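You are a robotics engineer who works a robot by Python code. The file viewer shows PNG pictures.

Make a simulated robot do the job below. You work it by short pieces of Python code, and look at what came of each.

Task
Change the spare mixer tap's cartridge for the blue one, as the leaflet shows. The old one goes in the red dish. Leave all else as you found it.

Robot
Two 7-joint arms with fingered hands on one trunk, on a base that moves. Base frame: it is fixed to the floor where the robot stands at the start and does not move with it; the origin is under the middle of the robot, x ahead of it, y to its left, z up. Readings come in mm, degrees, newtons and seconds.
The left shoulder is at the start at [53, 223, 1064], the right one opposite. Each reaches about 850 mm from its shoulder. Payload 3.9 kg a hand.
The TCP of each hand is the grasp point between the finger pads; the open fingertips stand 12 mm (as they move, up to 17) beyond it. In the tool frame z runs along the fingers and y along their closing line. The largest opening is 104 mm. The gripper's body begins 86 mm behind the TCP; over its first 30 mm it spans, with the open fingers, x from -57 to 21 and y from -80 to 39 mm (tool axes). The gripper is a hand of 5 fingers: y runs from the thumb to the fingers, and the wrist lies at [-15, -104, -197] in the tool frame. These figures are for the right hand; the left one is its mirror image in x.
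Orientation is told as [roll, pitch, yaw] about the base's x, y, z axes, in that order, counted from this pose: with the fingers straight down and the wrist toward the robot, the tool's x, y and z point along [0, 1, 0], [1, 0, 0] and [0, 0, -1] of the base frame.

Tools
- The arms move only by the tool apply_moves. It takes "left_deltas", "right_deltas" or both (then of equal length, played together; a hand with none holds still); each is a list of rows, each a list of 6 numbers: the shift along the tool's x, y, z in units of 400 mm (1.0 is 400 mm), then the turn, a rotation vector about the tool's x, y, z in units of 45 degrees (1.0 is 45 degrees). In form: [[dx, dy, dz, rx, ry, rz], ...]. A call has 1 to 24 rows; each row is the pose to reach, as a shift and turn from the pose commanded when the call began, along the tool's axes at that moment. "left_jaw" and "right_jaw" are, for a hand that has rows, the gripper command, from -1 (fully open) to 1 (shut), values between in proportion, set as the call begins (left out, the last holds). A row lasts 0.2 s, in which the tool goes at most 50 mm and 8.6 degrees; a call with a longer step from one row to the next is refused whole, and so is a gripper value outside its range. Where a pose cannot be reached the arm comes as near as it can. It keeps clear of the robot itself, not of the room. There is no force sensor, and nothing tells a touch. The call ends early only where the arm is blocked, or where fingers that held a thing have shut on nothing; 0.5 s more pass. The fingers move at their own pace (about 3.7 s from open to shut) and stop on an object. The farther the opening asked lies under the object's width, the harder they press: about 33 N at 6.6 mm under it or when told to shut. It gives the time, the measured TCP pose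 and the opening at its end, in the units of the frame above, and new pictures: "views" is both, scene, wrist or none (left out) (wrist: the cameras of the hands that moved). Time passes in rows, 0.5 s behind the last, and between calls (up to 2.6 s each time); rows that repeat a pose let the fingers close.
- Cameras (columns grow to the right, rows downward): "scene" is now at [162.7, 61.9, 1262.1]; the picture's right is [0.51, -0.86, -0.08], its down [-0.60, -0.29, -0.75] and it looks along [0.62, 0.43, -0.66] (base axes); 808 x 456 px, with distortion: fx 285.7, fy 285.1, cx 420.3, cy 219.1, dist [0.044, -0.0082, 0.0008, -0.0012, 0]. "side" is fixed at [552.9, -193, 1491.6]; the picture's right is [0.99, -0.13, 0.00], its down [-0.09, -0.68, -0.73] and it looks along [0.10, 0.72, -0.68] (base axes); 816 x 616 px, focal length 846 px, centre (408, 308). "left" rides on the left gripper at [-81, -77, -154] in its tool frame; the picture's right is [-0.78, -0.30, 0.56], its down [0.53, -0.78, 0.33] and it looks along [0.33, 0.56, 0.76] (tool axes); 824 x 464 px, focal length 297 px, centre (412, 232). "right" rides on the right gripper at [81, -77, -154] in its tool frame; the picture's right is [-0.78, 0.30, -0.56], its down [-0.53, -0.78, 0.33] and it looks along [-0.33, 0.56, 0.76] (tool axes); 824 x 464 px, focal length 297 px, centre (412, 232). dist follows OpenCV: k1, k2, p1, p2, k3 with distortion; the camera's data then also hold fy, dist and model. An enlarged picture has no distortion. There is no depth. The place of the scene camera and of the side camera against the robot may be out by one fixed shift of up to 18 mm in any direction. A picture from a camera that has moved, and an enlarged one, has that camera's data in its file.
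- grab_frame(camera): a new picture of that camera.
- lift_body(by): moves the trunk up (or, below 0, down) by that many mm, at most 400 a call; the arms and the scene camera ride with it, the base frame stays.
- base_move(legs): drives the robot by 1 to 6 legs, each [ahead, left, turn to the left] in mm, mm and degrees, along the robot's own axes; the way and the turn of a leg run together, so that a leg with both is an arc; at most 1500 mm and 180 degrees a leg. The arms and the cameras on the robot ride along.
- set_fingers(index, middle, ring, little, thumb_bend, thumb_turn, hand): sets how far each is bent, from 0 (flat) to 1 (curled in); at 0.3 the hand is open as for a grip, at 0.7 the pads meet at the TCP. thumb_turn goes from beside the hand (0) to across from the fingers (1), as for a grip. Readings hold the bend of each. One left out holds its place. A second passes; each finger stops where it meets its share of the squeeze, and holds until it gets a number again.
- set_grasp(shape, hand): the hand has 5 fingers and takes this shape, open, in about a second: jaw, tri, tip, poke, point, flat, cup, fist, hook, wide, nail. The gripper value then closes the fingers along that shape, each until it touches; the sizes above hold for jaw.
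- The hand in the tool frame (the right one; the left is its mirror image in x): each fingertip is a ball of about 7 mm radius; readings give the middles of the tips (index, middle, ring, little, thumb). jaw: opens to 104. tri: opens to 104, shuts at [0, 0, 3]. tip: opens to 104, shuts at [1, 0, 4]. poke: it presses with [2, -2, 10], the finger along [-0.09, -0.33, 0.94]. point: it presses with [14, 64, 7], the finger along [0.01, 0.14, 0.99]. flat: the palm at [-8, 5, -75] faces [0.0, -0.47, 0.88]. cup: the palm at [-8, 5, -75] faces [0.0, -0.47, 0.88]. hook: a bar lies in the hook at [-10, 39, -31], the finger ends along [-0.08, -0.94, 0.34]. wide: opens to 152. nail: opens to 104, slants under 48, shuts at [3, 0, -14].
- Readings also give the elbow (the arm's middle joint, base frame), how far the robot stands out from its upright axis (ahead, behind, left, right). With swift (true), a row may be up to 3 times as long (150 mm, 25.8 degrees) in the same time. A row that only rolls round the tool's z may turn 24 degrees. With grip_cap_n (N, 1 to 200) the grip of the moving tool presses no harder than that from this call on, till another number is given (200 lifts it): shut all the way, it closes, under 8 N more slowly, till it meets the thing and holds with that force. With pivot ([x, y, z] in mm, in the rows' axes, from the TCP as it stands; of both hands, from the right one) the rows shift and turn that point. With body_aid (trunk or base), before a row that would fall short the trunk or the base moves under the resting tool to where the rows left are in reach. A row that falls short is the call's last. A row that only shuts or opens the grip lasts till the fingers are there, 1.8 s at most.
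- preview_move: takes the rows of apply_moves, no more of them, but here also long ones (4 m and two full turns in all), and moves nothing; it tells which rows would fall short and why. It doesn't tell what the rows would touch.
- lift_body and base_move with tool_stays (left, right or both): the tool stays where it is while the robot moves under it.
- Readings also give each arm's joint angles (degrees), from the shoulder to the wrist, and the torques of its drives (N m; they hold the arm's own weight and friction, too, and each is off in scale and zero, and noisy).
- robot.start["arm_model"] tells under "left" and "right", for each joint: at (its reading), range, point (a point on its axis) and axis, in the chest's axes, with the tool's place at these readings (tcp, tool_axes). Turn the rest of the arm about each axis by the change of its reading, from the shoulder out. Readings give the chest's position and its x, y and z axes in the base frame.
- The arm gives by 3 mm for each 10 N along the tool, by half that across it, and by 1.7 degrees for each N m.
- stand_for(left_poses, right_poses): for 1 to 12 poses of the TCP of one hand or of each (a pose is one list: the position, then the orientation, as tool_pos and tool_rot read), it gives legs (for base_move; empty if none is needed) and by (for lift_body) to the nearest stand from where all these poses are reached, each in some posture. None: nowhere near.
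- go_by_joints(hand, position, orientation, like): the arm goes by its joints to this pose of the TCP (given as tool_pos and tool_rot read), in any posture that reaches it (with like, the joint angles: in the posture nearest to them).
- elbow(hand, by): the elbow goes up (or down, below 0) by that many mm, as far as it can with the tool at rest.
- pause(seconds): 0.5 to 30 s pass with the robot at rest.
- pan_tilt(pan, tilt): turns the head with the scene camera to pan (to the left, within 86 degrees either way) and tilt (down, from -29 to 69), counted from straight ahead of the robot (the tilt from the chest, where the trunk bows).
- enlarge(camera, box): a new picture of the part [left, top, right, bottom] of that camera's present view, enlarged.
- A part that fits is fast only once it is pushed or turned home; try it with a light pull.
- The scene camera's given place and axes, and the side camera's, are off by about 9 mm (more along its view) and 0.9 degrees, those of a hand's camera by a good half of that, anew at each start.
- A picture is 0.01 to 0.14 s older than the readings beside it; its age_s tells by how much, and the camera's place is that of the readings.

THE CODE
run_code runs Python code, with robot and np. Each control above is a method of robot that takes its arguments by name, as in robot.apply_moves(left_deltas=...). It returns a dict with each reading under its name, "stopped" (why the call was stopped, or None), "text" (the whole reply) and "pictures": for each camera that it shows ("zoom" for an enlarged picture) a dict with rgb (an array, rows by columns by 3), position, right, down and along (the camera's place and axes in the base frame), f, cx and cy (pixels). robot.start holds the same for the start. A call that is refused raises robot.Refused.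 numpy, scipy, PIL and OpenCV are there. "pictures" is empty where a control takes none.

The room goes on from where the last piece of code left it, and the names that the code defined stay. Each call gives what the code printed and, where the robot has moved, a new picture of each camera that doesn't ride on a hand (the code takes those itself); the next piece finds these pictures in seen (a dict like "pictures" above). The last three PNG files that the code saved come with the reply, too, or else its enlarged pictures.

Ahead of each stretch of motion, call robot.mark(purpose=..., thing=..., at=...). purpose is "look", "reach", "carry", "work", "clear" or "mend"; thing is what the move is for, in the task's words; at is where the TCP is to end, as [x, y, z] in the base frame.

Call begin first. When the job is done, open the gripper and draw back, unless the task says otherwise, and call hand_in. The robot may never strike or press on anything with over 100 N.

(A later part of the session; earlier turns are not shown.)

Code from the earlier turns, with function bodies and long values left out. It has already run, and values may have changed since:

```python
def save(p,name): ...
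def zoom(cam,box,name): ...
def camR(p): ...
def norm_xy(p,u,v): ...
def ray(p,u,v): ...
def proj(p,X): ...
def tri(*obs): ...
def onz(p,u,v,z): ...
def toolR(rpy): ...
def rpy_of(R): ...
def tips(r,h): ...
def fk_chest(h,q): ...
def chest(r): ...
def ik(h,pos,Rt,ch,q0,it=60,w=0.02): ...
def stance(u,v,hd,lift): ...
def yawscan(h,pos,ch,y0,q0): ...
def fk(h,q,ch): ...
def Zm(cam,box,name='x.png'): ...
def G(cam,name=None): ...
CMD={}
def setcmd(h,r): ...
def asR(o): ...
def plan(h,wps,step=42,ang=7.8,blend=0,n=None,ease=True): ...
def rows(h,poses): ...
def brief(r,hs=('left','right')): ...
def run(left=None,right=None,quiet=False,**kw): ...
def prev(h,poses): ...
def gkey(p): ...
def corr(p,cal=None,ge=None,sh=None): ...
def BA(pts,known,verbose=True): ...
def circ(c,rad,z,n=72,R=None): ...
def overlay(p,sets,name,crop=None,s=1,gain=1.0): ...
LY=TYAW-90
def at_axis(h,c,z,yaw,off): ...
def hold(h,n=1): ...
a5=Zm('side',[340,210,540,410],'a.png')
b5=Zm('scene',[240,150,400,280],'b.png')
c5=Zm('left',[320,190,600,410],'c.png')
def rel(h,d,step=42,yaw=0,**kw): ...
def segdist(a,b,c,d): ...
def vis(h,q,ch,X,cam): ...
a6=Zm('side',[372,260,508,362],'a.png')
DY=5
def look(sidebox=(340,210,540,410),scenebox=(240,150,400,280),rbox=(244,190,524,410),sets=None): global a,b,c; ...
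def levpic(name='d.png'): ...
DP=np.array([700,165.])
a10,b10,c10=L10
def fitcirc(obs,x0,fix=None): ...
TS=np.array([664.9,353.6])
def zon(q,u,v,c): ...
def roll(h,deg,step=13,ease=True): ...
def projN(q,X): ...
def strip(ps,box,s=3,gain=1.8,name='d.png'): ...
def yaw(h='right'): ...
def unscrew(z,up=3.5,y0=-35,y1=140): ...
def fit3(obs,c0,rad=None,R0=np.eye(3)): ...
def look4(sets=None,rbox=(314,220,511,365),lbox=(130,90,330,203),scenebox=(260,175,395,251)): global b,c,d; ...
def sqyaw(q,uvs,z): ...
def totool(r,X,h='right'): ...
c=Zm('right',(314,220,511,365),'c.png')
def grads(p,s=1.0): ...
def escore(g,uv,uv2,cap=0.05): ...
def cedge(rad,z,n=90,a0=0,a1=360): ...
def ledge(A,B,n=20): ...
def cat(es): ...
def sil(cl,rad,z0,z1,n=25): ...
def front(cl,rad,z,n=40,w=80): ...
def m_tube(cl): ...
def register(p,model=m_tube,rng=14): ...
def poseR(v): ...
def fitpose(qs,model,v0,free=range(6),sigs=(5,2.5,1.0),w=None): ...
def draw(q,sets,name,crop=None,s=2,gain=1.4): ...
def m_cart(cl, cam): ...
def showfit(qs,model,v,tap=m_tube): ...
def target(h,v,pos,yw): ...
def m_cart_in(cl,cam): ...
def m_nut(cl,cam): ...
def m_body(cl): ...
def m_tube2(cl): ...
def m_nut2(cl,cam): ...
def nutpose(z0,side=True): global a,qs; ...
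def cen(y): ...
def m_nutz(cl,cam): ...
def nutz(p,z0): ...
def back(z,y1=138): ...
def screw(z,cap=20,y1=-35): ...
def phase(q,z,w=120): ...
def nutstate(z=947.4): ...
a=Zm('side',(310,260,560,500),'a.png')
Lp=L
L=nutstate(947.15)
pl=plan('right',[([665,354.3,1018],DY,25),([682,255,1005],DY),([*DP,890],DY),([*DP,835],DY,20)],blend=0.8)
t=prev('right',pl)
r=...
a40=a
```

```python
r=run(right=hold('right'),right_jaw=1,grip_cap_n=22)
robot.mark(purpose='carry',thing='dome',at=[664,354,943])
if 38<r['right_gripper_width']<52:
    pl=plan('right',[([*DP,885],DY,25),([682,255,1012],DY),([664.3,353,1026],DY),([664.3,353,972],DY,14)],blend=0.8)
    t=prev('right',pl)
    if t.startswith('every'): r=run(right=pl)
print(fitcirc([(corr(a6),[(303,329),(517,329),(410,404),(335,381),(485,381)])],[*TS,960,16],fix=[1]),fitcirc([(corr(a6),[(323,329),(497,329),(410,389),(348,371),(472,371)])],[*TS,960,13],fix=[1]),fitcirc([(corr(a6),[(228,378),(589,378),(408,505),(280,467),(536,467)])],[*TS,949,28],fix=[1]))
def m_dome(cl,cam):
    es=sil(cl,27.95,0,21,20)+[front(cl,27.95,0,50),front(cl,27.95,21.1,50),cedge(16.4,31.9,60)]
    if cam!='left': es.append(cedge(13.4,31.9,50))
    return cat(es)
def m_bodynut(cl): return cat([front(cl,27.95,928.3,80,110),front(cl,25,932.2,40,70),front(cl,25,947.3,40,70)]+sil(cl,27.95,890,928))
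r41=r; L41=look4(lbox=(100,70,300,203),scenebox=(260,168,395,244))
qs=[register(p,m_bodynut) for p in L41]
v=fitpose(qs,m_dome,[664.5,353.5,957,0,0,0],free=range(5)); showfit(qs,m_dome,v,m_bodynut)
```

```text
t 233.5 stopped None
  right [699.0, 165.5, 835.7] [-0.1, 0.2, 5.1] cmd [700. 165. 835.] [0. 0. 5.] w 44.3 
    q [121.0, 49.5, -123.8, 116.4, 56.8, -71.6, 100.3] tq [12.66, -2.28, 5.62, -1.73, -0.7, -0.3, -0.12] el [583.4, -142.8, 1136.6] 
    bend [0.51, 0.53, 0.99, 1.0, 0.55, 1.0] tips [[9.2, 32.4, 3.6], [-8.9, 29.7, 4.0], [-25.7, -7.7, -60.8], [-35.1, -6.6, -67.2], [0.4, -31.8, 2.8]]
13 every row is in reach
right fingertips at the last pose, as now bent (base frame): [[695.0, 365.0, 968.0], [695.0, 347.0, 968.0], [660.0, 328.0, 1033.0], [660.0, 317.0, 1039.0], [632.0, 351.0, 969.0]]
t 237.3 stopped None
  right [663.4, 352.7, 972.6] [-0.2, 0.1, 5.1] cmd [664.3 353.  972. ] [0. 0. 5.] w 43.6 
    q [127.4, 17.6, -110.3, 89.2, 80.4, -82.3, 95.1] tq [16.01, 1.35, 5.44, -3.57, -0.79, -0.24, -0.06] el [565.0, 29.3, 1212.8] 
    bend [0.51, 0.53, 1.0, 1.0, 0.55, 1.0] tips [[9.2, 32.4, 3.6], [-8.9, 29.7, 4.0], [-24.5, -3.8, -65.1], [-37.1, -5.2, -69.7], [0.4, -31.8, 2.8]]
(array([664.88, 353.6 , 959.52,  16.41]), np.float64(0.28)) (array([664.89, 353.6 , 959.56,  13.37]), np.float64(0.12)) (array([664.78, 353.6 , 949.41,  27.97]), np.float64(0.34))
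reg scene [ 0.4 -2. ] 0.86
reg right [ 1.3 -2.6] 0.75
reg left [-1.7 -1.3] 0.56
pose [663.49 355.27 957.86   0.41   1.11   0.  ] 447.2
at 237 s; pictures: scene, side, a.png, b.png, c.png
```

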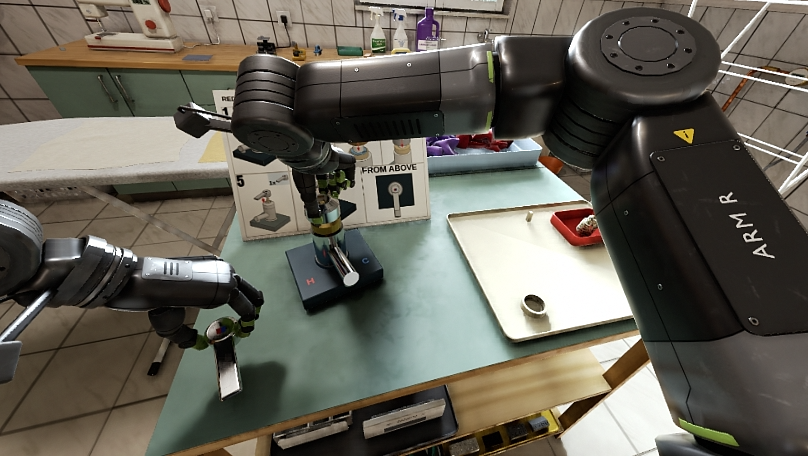

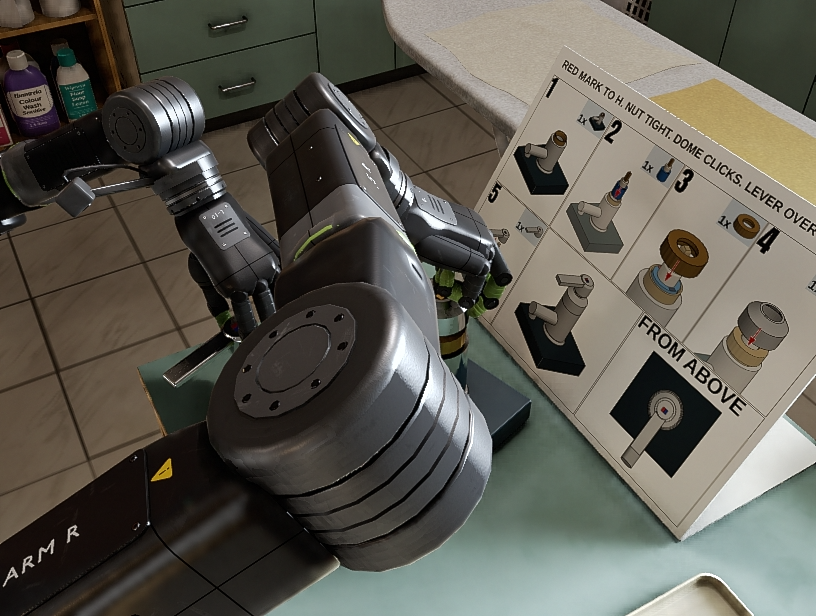

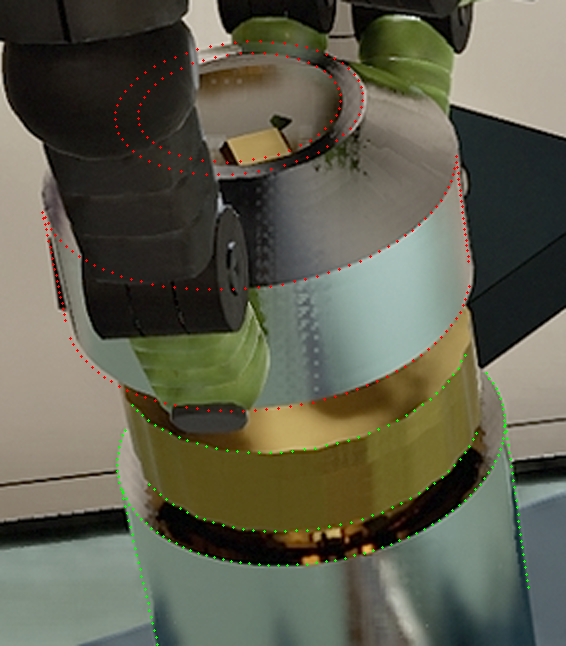

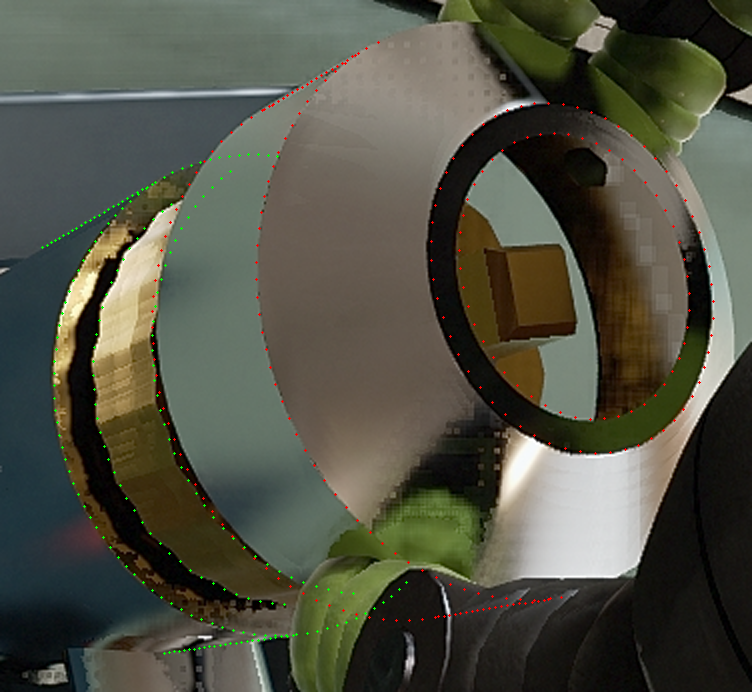

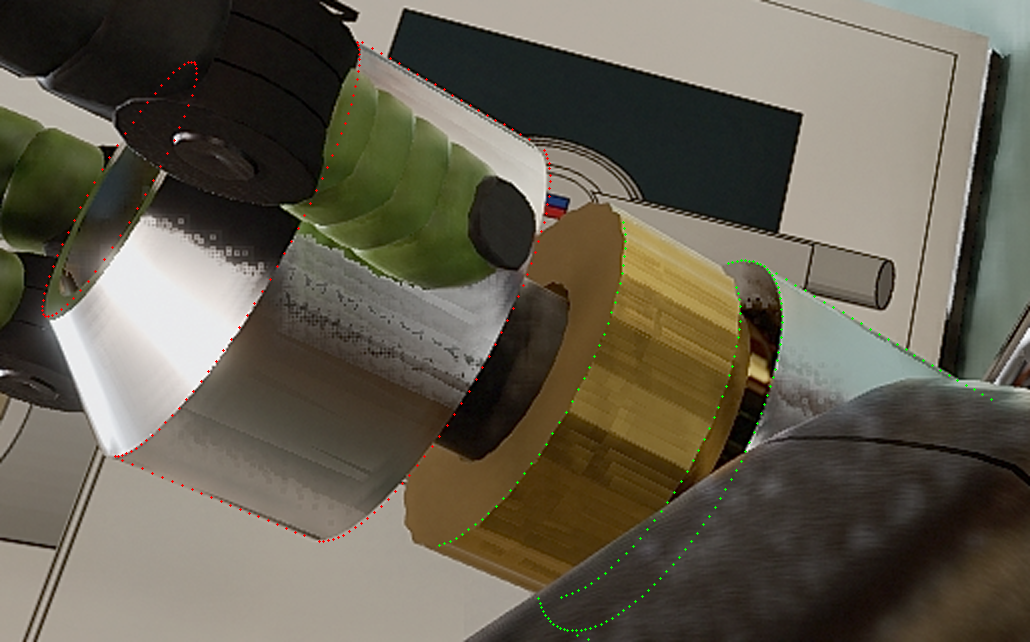

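```python
def m_dome(cl,cam):
    es=sil(cl,27.95,0,21,20)+[front(cl,27.95,0,50),front(cl,27.95,21.1,50),cedge(16.4,31.25,60)]
    if cam!='left': es.append(cedge(13.4,31.25,50))
    return cat(es)
v=fitpose(qs,m_dome,v,free=range(5),sigs=(2,1))
p1,R1=target('right',v,[664.85,353.6,952],0); print(p1,rpy_of(R1))
r=run(right=plan('right',[(p1,R1,3.5),(p1-[0,0,20],R1,4.5)]),grip_cap_n=200)
DOME_HOME=p1-[0,0,952-928.3]
r42=r; L42=look4()
qs=[register(p,m_body) for p in L42]
v=fitpose(qs,m_dome,[664.85,353.6,932,0,0,0],free=range(5)); showfit(qs,m_dome,v,m_body)
```

```text
pose [664.01 355.09 958.17   0.12   0.19   0.  ] 514.0
[665.09051465 351.53389569 965.83178173] [-0.13231497 -0.18348632  5.00021187]
t 239.2 stopped None
  right [664.4, 352.4, 945.4] [-0.1, 0.2, 5.1] cmd [665.1 351.5 945.8] [-0.1 -0.2  5. ] w 40.2 
    q [125.4, 17.8, -112.3, 90.9, 78.3, -80.2, 97.8] tq [15.52, 0.95, 5.01, -3.34, -0.84, -0.39, -0.06] el [568.8, 29.9, 1200.7] 
    bend [0.51, 0.53, 1.0, 1.0, 0.55, 1.0] tips [[7.8, 32.0, 4.2], [-9.9, 28.6, 4.1], [-24.5, -3.8, -65.1], [-37.1, -5.2, -69.7], [0.5, -31.7, 2.4]]
reg scene [ 0.5 -0.7] 0.79
reg right [-8.3  2.9] 0.66
reg left [-2.8 -2.8] 0.45
pose [665.18 352.91 931.05   0.15  -0.2    0.  ] 419.6
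at 239 s; pictures: scene, side, a.png, b.png, c.png
```

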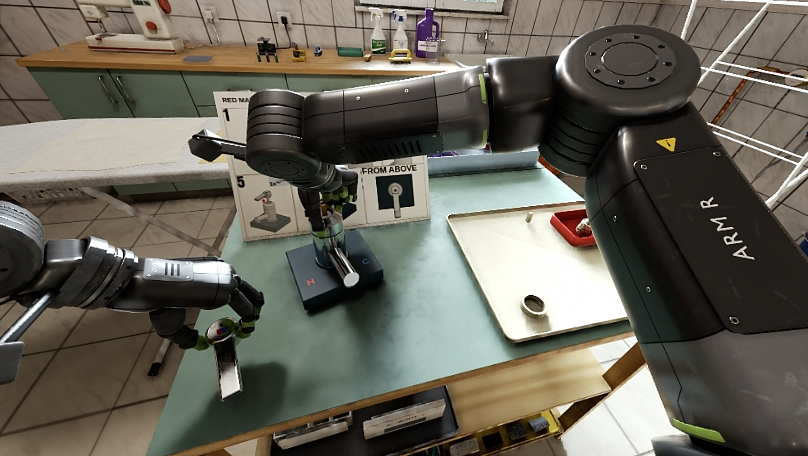

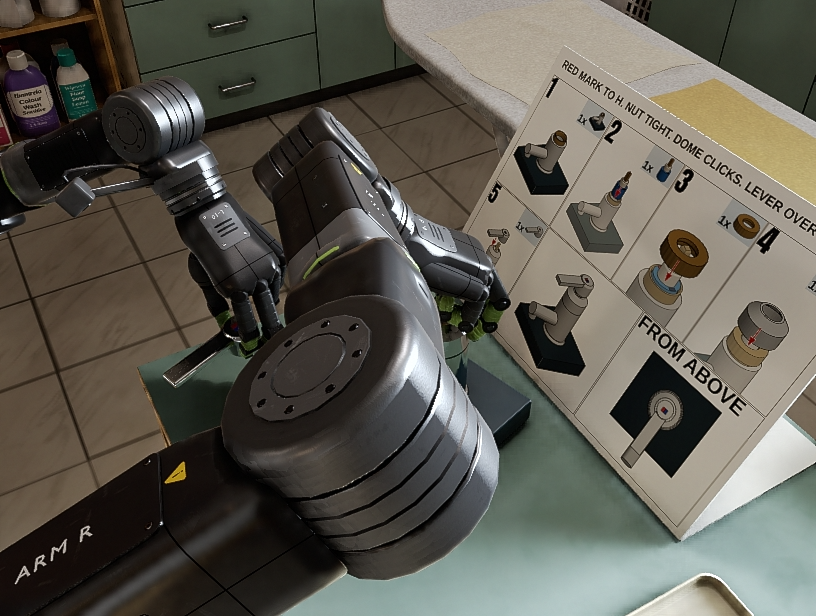

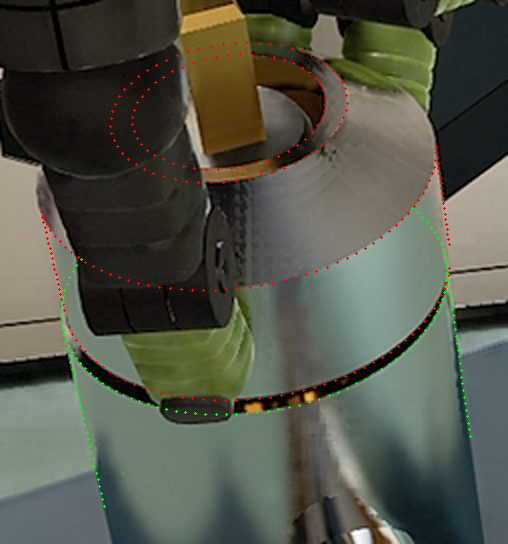

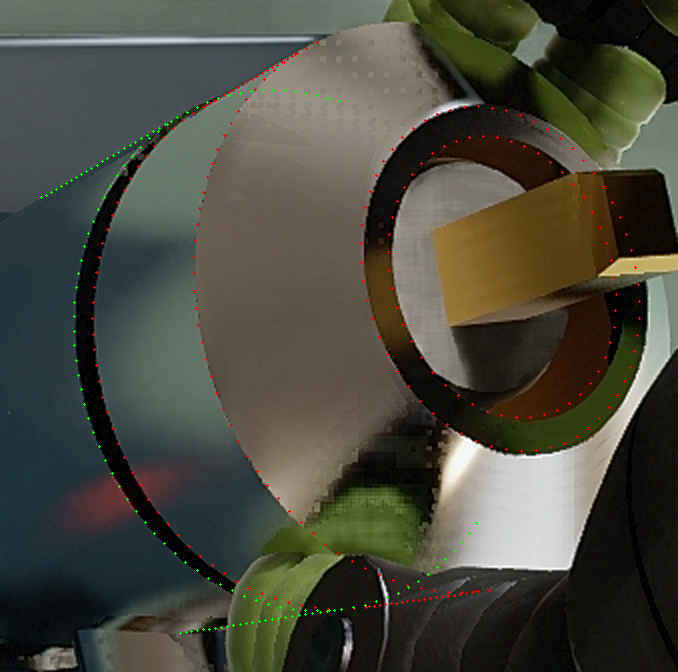

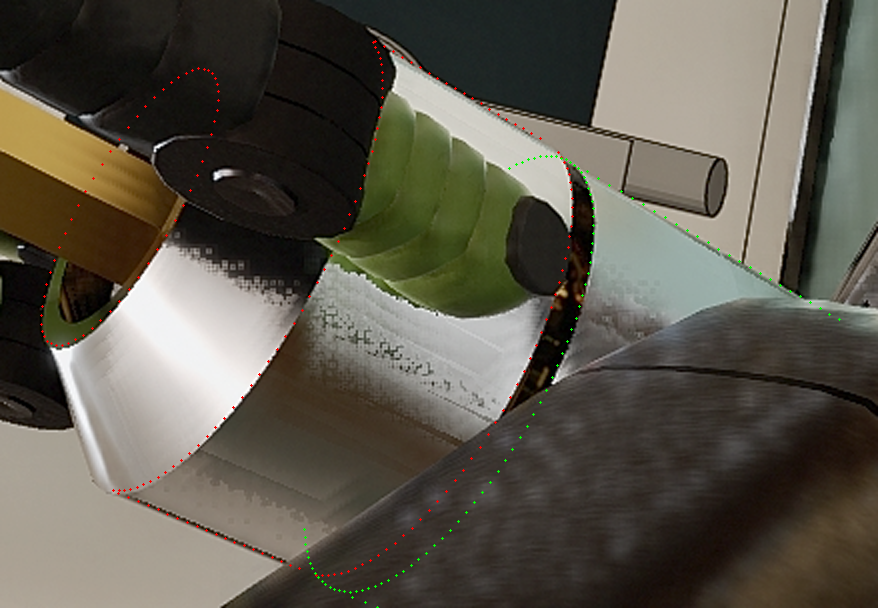

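```python
robot.mark(purpose='work',thing='dome',at=[665,352,941])
DOME_HOME=CMD['right'][0]+[-0.3,0.6,-2.75]
r=run(right=rel('right',[-0.3,0.6,-8.3],step=2))
r43=r; L43=look4()
def m_dome_on(cl,cam): return cat([front(cl,27.95,21.1,60),cedge(16.4,31.25,60),cedge(13.4,31.25,40)])
```

```text
t 240.4 stopped None
  right [665.1, 353.6, 941.5] [0.0, -0.1, 5.2] cmd [664.8 352.1 937.5] [-0.1 -0.2  5. ] w 40.4 
    q [124.9, 17.6, -112.4, 90.8, 77.7, -80.0, 98.1] tq [11.8, -0.03, 3.38, -2.91, -0.29, -0.29, -0.1] el [570.9, 28.6, 1200.4] 
    bend [0.51, 0.53, 1.0, 1.0, 0.55, 1.0] tips [[7.7, 30.9, 3.5], [-9.9, 28.6, 4.1], [-24.5, -3.8, -65.1], [-37.1, -5.2, -69.7], [0.5, -31.7, 2.4]]
at 240 s; pictures: scene, side, b.png, c.png, d.png
```

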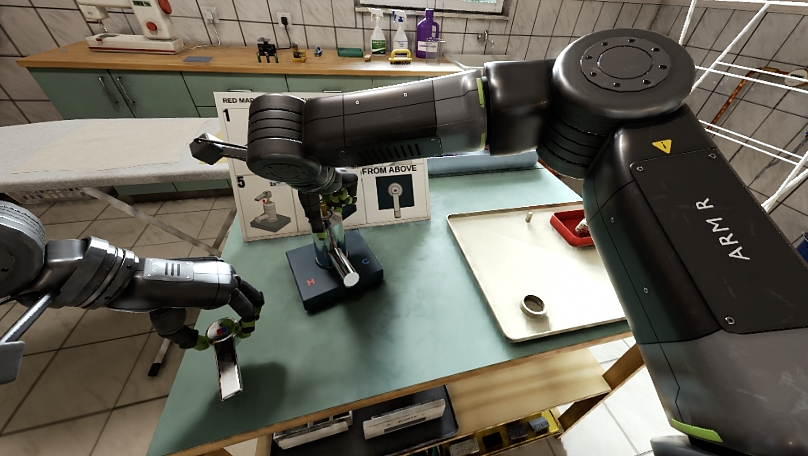

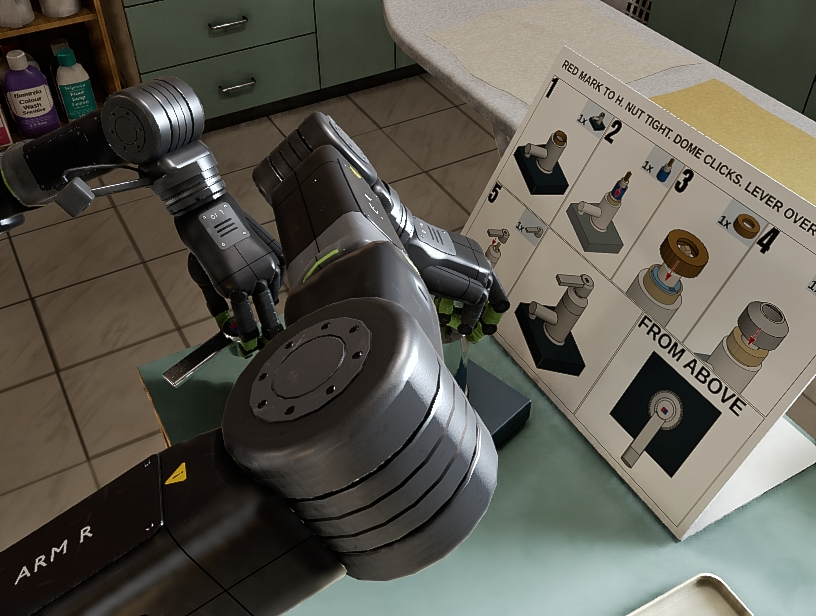

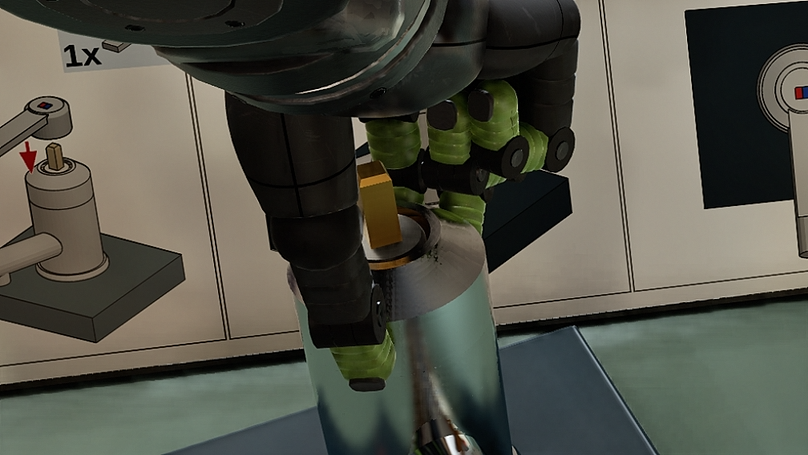

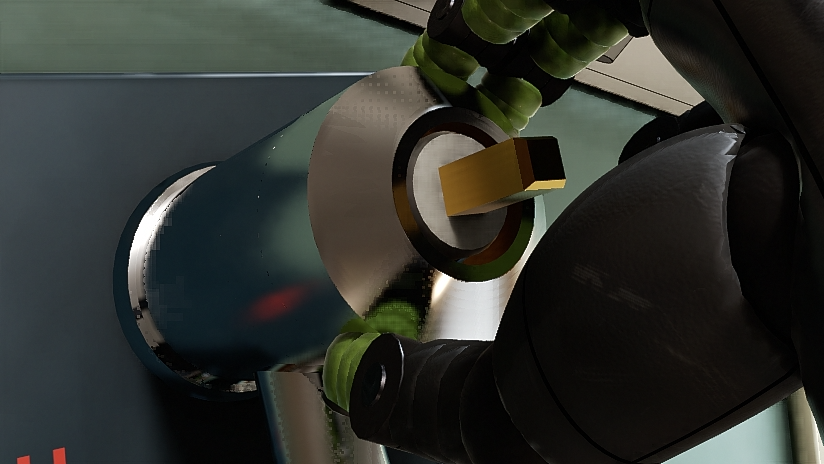

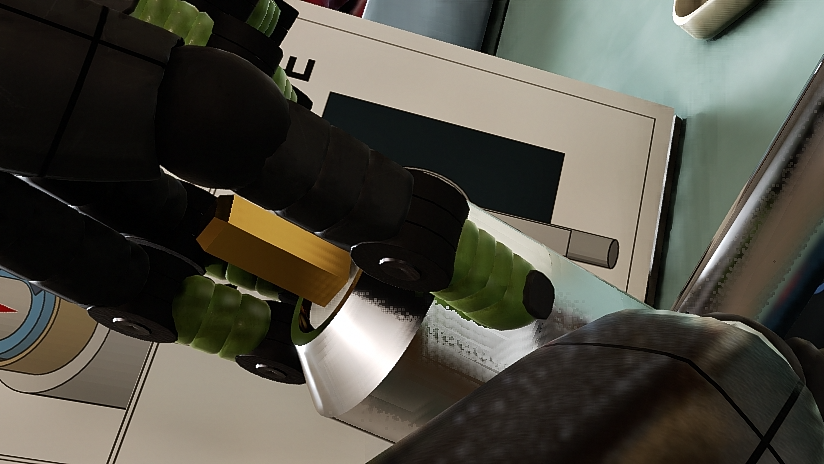

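```python
r=run(right=rel('right',[0,0,6.7],step=2.5))
r44=r; L44=look4()
```

```text
t 241.4 stopped None
  right [664.7, 352.4, 942.1] [0.0, 0.0, 4.9] cmd [664.8 352.1 944.2] [-0.1 -0.2  5. ] w 39.8 
    q [124.9, 17.7, -112.2, 90.7, 78.0, -80.3, 97.9] tq [17.28, 0.82, 5.8, -3.96, -1.08, -0.47, -0.1] el [570.9, 28.6, 1200.4] 
    bend [0.51, 0.53, 1.0, 1.0, 0.55, 1.0] tips [[7.7, 30.9, 3.5], [-8.9, 28.6, 4.5], [-24.5, -3.8, -65.1], [-37.1, -5.2, -69.7], [0.5, -31.7, 2.4]]
at 241 s; pictures: scene, side, b.png, c.png, d.png
```

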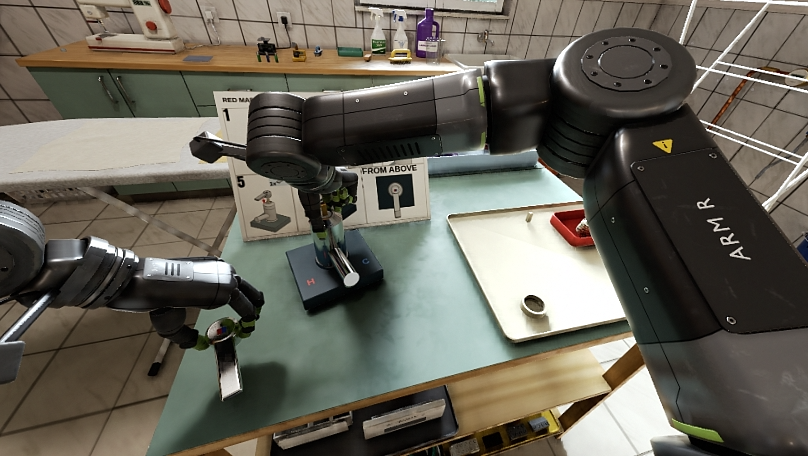

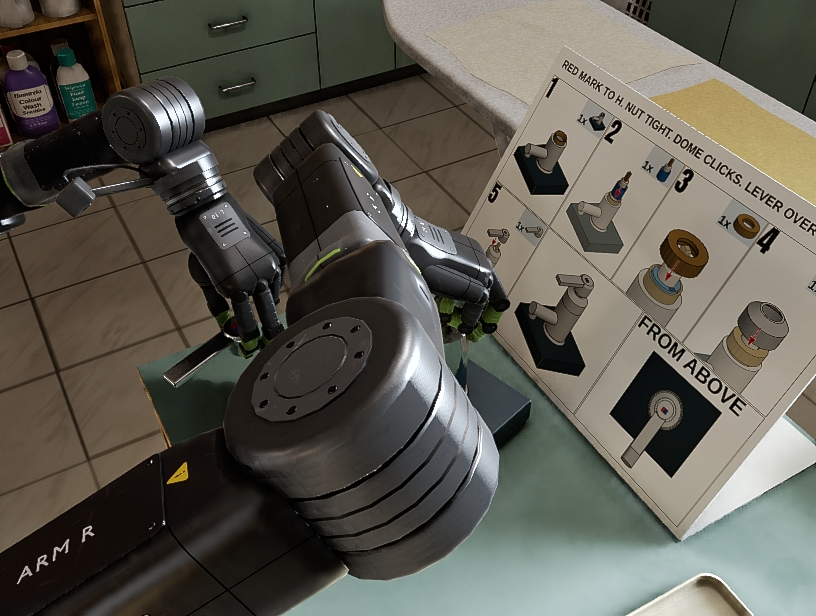

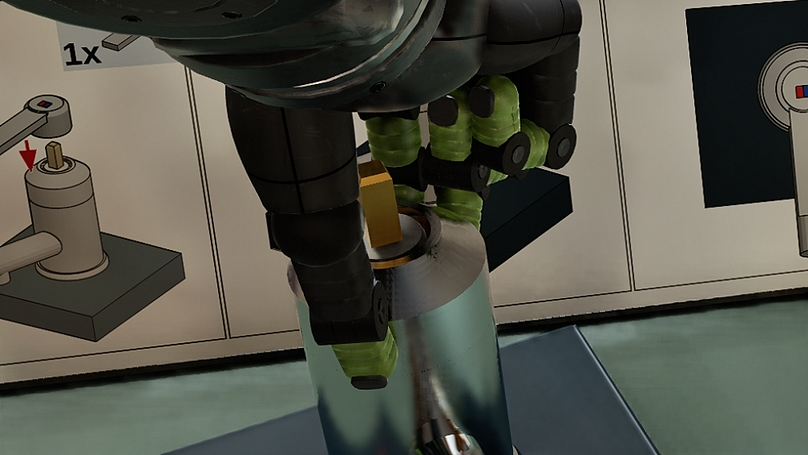

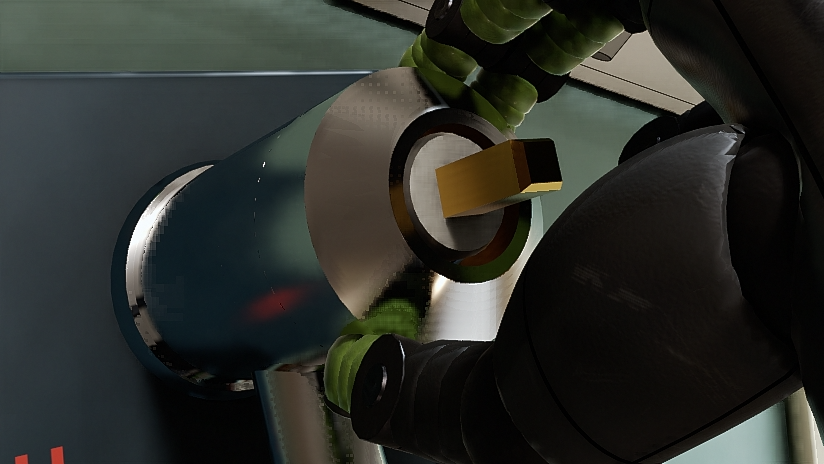

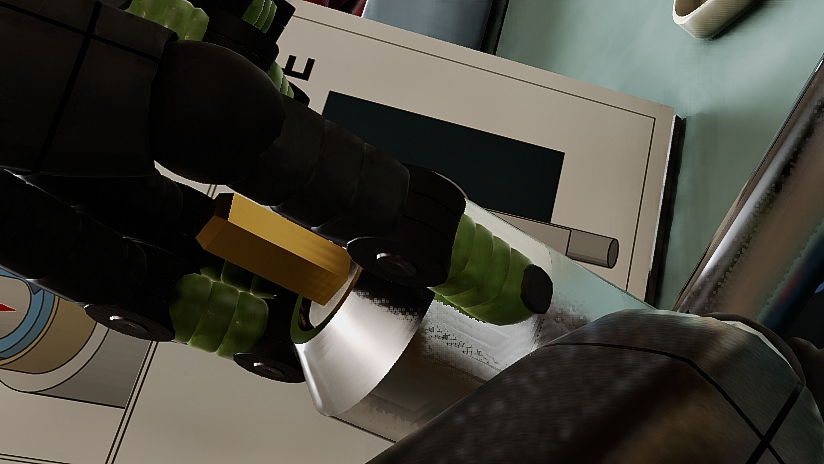

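```python
def campix(pos,yw,X):
    R=toolR([0,0,yw]); cp=np.array(pos)+R@[81,-77,-154]; c_=np.array([[-0.78,0.30,-0.56],[-0.53,-0.78,0.33],[-0.33,0.56,0.76]])@(R.T@(np.array(X)-cp)); return (297*c_[:2]/c_[2]+[412,232]).round(0)
for pos,yw in[([700,100,900],45),([720,90,920],60),([700,60,950],60),([760,110,900],75)]: print(pos,yw,campix(pos,yw,[665,354,985]))
robot.mark(purpose='clear',thing='dome',at=[720,90,920])
r=run(right=hold('right'),right_jaw=-0.45,quiet=True)
plR=plan('right',[([665,352.5,1018],DY,25),([690,230,1005],30),([720,90,920],60)],blend=0.8)
plL=hold('left',7)+plan('left',[([550,400,1020],LY),([663.2,355,1034],LY),([663.2,355,1012],LY,12)],blend=0.8)
t=prev('right',plR); t1=prev('left',plL)
if t.startswith('every') and t1.startswith('every'):
    r=run(right=plR[:],right_jaw=-1,quiet=True)
    robot.mark(purpose='carry',thing='lever',at=[664,354,979])
    r=run(left=plL[7:])
r45=r
a=Zm('side',[340,190,540,390],'a.png');b=Zm('scene',[250,160,410,260],'b.png');d=Zm('left',[320,190,600,410],'d.png'); g45=G('right'); print(proj(corr(g45),[665,354,990]))
```

```text
[700, 100, 900] 45 [ 275. -237.]
[720, 90, 920] 60 [ 345. -141.]
[700, 60, 950] 60 [352. -93.]
[760, 110, 900] 75 [ 397. -146.]
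12 every row is in reach
right fingertips at the last pose, as now bent (base frame): [[736.0, 133.0, 916.0], [750.0, 125.0, 916.0], [739.0, 73.0, 977.0], [747.0, 65.0, 983.0], [698.0, 51.0, 917.0]]
17 left hand would fall short: row 12, 13, 14, 15, 16, 17 (row 12: the arm would meet the other arm; short by 25.0 mm and 0.0 degrees; another posture of the arm reaches the last pose; with body_aid the robot looks for a place from which the rows are in reach)
left fingertips at the last pose, as now bent (base frame): [[670.0, 333.0, 1010.0], [685.0, 343.0, 1010.0], [682.0, 373.0, 1080.0], [690.0, 382.0, 1085.0], [649.0, 374.0, 1011.0]]
[464.87990635 268.04941113]
at 243 s; pictures: scene, side, a.png, b.png, d.png
```

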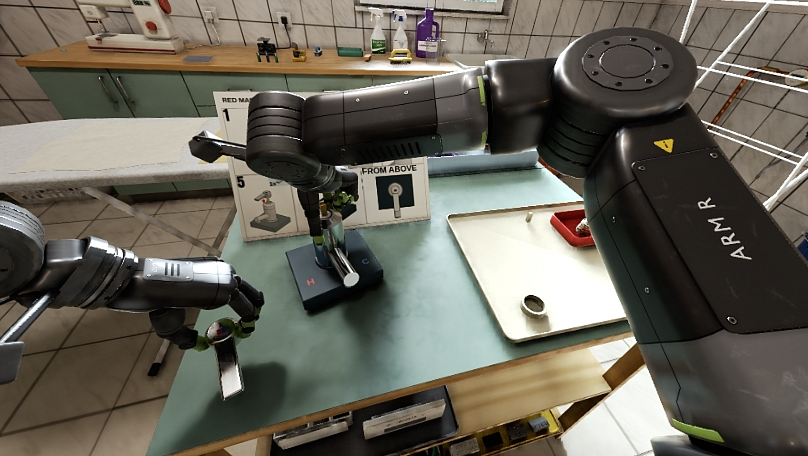

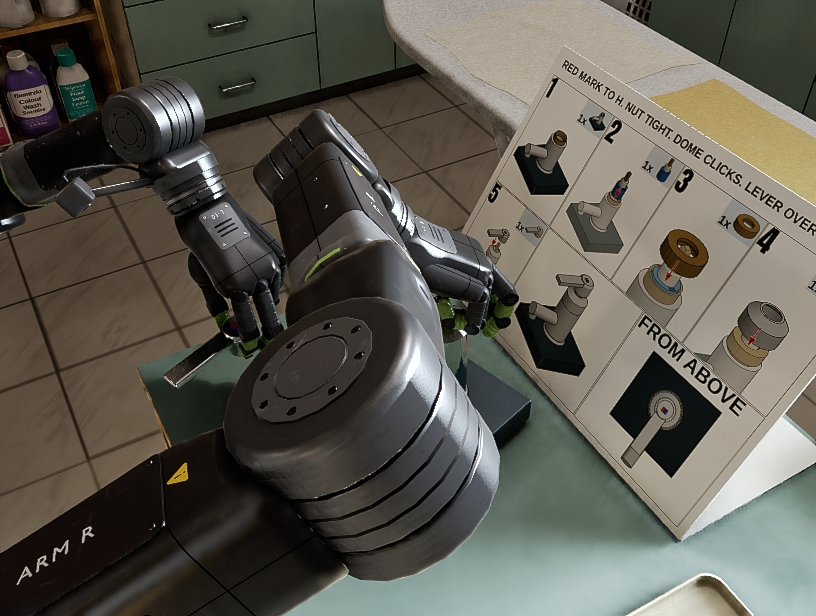

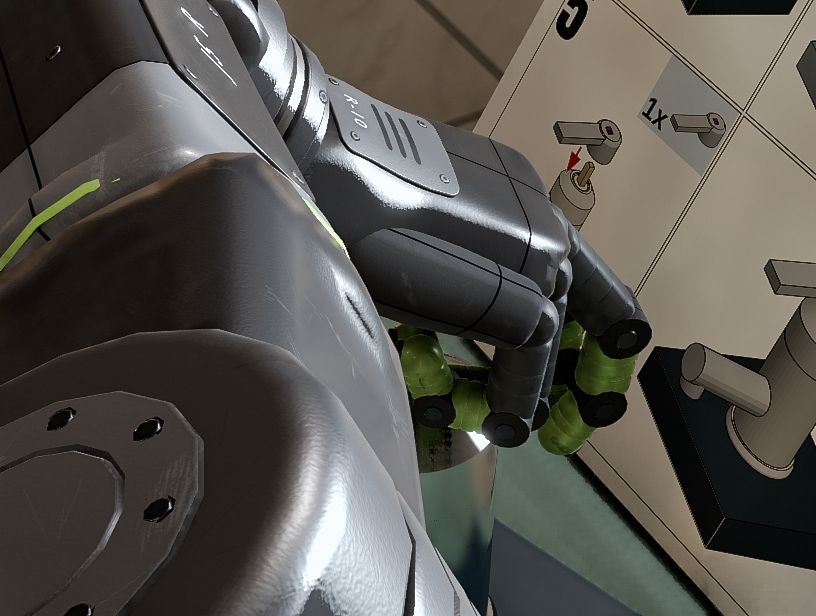

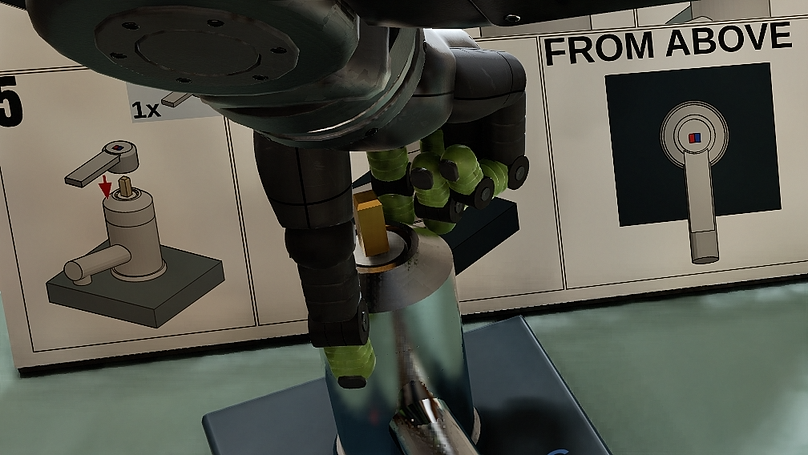

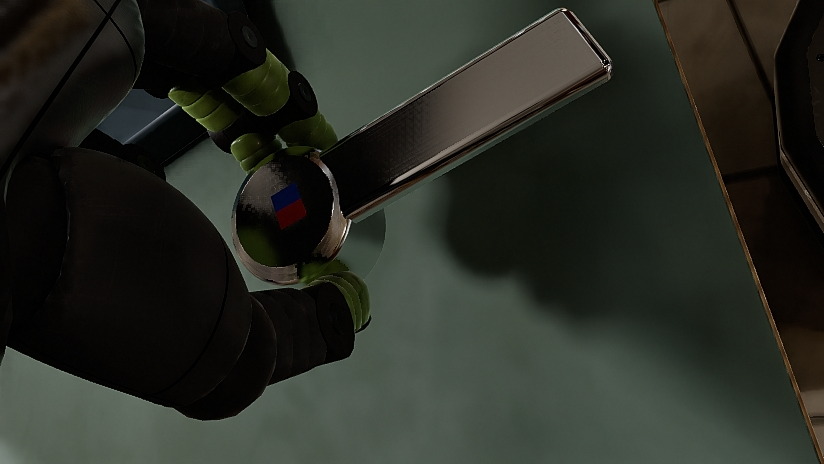

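```python
robot.mark(purpose='clear',thing='dome',at=[700,50,980])
plR=plan('right',[([665,352.5,1018],DY,25),([680,230,1012],18),([700,50,980],40)],blend=0.8)
t=prev('right',plR)
if t.startswith('every'):
    r=run(right=plR,right_jaw=-1)
    plL=plan('left',[([550,400,1020],LY),([663.2,355,1034],LY),([663.2,355,1010],LY,12)],blend=0.8)
    if prev('left',plL).startswith('every'):
        robot.mark(purpose='carry',thing='lever',at=[664,354,979])
        r=run(left=plL)
r45=r
def lookL():
    global a,b,d
    a=Zm('side',[340,210,540,410],'a.png');b=Zm('scene',[260,168,395,244],'b.png');d=Zm('left',[320,190,600,410],'d.png'); return a,b,d
L45=lookL()
```

```text
12 every row is in reach
right fingertips at the last pose, as now bent (base frame): [[729.0, 85.0, 976.0], [740.0, 72.0, 976.0], [712.0, 27.0, 1037.0], [717.0, 18.0, 1043.0], [666.0, 21.0, 977.0]]
t 246.8 stopped None
  right [699.9, 48.6, 980.3] [0.4, -0.1, 40.0] cmd [700.  50. 980.] [ 0.  0. 40.] w 100.1 
    q [137.3, 80.6, -110.0, 116.4, 87.1, -70.1, 27.5] tq [8.13, -7.43, 6.25, -1.82, -0.36, 0.45, -0.03] el [490.1, -291.4, 1102.7] 
    bend [0.3, 0.3, 0.95, 0.96, 0.32, 0.97] tips [[8.6, 57.9, 2.4], [-8.3, 59.0, 4.0], [-25.8, -7.3, -55.2], [-36.0, -8.1, -61.9], [0.7, -60.3, 1.6]]
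10 every row is in reach
left fingertips at the last pose, as now bent (base frame): [[669.0, 334.0, 1008.0], [685.0, 343.0, 1008.0], [682.0, 373.0, 1078.0], [690.0, 382.0, 1083.0], [649.0, 374.0, 1009.0]]
t 249.9 stopped None
  left [664.4, 354.6, 1013.1] [0.1, 0.0, -51.7] cmd [ 663.2  355.  1010. ] [  0.    0.  -51.8] w 28.3 
    q [97.3, 0.8, -50.4, 53.5, 83.9, -88.7, -31.7] tq [17.4, 0.37, 5.9, 2.95, 0.57, 0.61, 0.0] el [343.5, 497.1, 1069.9] 
    bend [0.6, 0.59, 1.0, 1.0, 0.56, 1.0] tips [[-8.9, 19.5, 3.9], [9.7, 21.4, 4.4], [25.3, -4.0, -66.3], [37.2, -6.4, -71.3], [-0.6, -25.6, 2.6]]
at 250 s; pictures: scene, side, a.png, b.png, d.png
```

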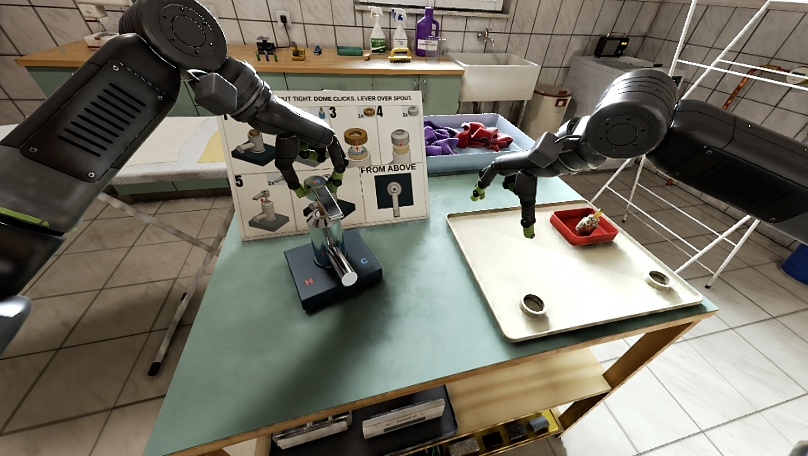

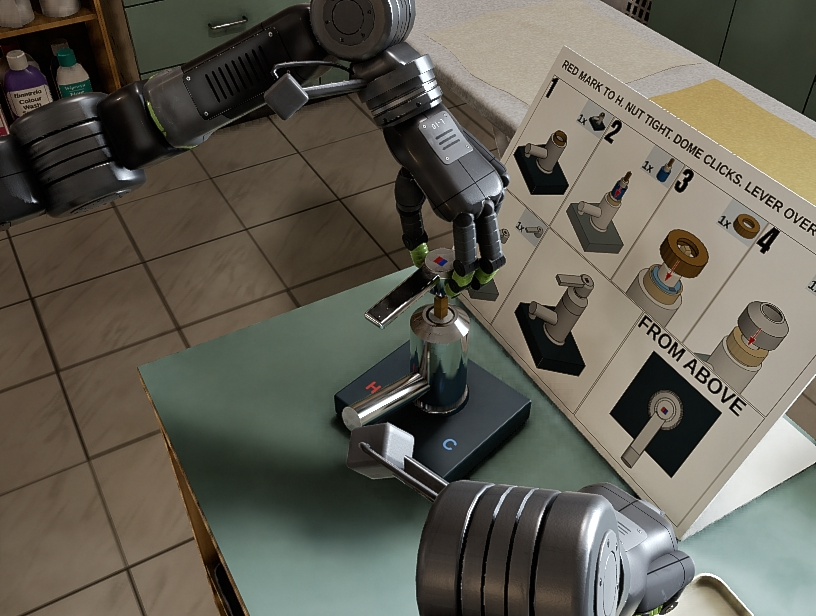

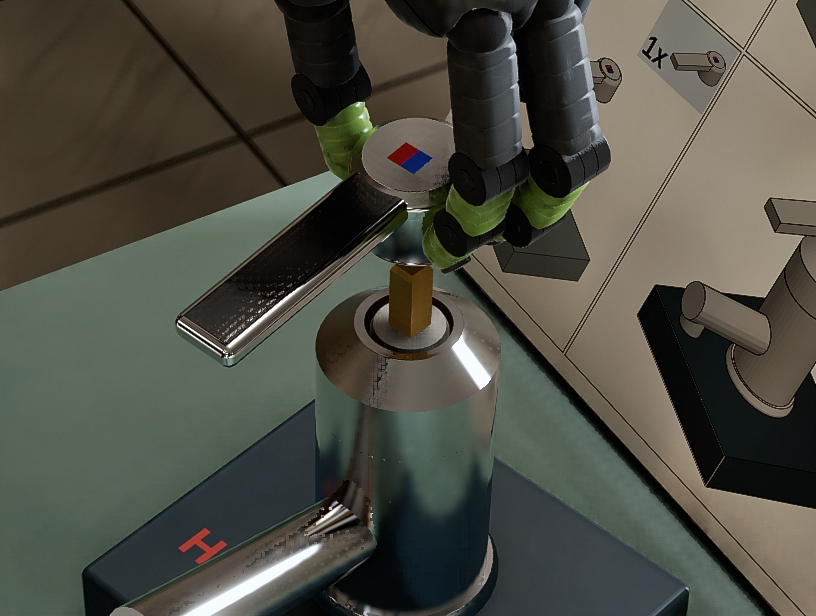

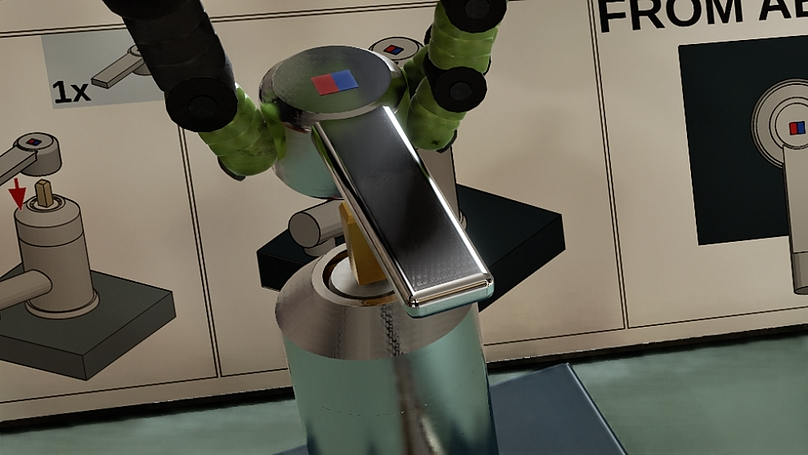

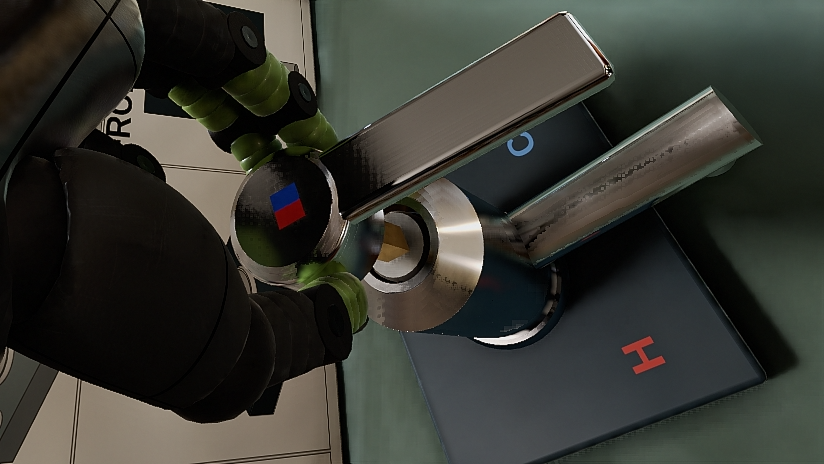

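```python
def m_tapdome(cl): return cat([front(cl,27.95,949.4,80,100)]+sil(cl,27.95,890,949,40))
def m_tapdome2(cl): return cat([front(cl,27.95,949.4,80,100),front(cl,16.4,959.55,40,110),front(cl,13.4,959.55,40,110)]+sil(cl,27.95,890,949,40))
def m_lev(cl,cam):
    es=[cedge(15.7,0,50),front(cl,19,-3.1,40,100),front(cl,19,-HB,40,70)]+sil(cl,19,-HB,-3.1,10)
    cs=[(2,5),(-6,5),(-6,-5),(2,-5)]; es+=[ledge([*cs[i],.2],[*cs[(i+1)%4],.2],10) for i in range(4)]+[ledge([2,0,.2],[-6,0,.2],10)]
    return cat(es)
q0=[corr(a5),register(b5,m_tapdome),register(c5,m_tapdome)]
q1=[corr(a),register(b,m_tapdome2),register(d,m_tapdome2)]
for HB in (25,26,27,28):
    v0=fitpose(q0,m_lev,[664.85,353.6,990.5,0,0,38.3],sigs=(2,1)); v1=fitpose(q1,m_lev,[664.85,353.6,1023,0,0,38.3],sigs=(4,2,1))
def P3(qs,uvs): return tri(*[(q,*uv) for q,uv in zip(qs,uvs)])
B0=[P3(q0,u) for u in([(405.5,247),(401,172.5),(287,204)],[(180,402),(447,299),(610,66)],[(226,437),(488,289),(563,4)])]
B1=[P3(q1,u) for u in([(409.5,158),(334.5,82),(287.5,206)],[(180,322),(413,304),(611,74)],[(227,359),(489,281),(564,13)])]
for x,y in zip(B0,B1): print(x,y,y[0]-x[0])
print('stem now',sqyaw(corr(a40),[(414,135.5),(449,157),(416.5,179),(382,158)],982.3),'before',sqyaw(corr(a10),[(413,137),(447,158),(416,181),(382,159)],982.3))
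HB=26; v1=fitpose(q1,m_lev,[664.85,353.6,1023,0,0,38.3],sigs=(4,2,1)); showfit(q1,m_lev,v1,m_tapdome2)
```

```text
reg scene [ 0.4 -0.9] 0.74
reg left [-0.7 -2.8] 0.74
reg scene [ 0.4 -1.3] 0.68
reg left [-0.3  0.1] 0.89
pose [664.72 353.   991.12  -0.21   0.35  38.37] 385.6
pose [ 665.51  354.58 1023.75    1.42   -2.47   36.77] 377.1
pose [664.8  353.17 991.2   -0.01  -1.08  38.15] 386.1
pose [ 665.5   354.63 1023.8     0.89   -4.29   37.11] 386.3
pose [664.7  353.   991.21  -0.03   0.03  38.6 ] 376.3
pose [ 665.63  354.6  1023.8     0.85   -4.75   37.49] 369.4
pose [664.74 353.03 991.11  -0.85  -2.11  39.27] 389.6
pose [ 665.54  354.54 1023.92    0.63   -5.3    36.66] 356.6
(array([662.7, 351.8, 991.3]), [0.2, 0.4, 0.3]) (array([ 663.6,  353.1, 1023.9]), [0.2, 0.0, 0.2]) [ 0.9  1.3 32.6]
(array([591.7, 305.8, 982.4]), [0.7, 0.4, 0.3]) (array([ 592.9,  307.5, 1011.8]), [0.5, 0.0, 0.5]) [ 1.2  1.7 29.4]
(array([603. , 291.1, 981.9]), [0.7, 1.6, 1.3]) (array([ 604.7,  292.3, 1011.8]), [0.6, 0.7, 0.5]) [ 1.7  1.2 29.9]
stem now (array([665.3 , 353.87, 982.3 ]), np.float64(38.1), array([4.93, 5.07, 4.85, 5.04])) before (array([665.12, 353.59, 982.3 ]), np.float64(38.33), array([4.89, 4.9 , 4.98, 4.9 ]))
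pose [ 665.5   354.63 1023.8     0.89   -4.29   37.11] 386.3
at 250 s; pictures: a.png, b.png, c.png
```

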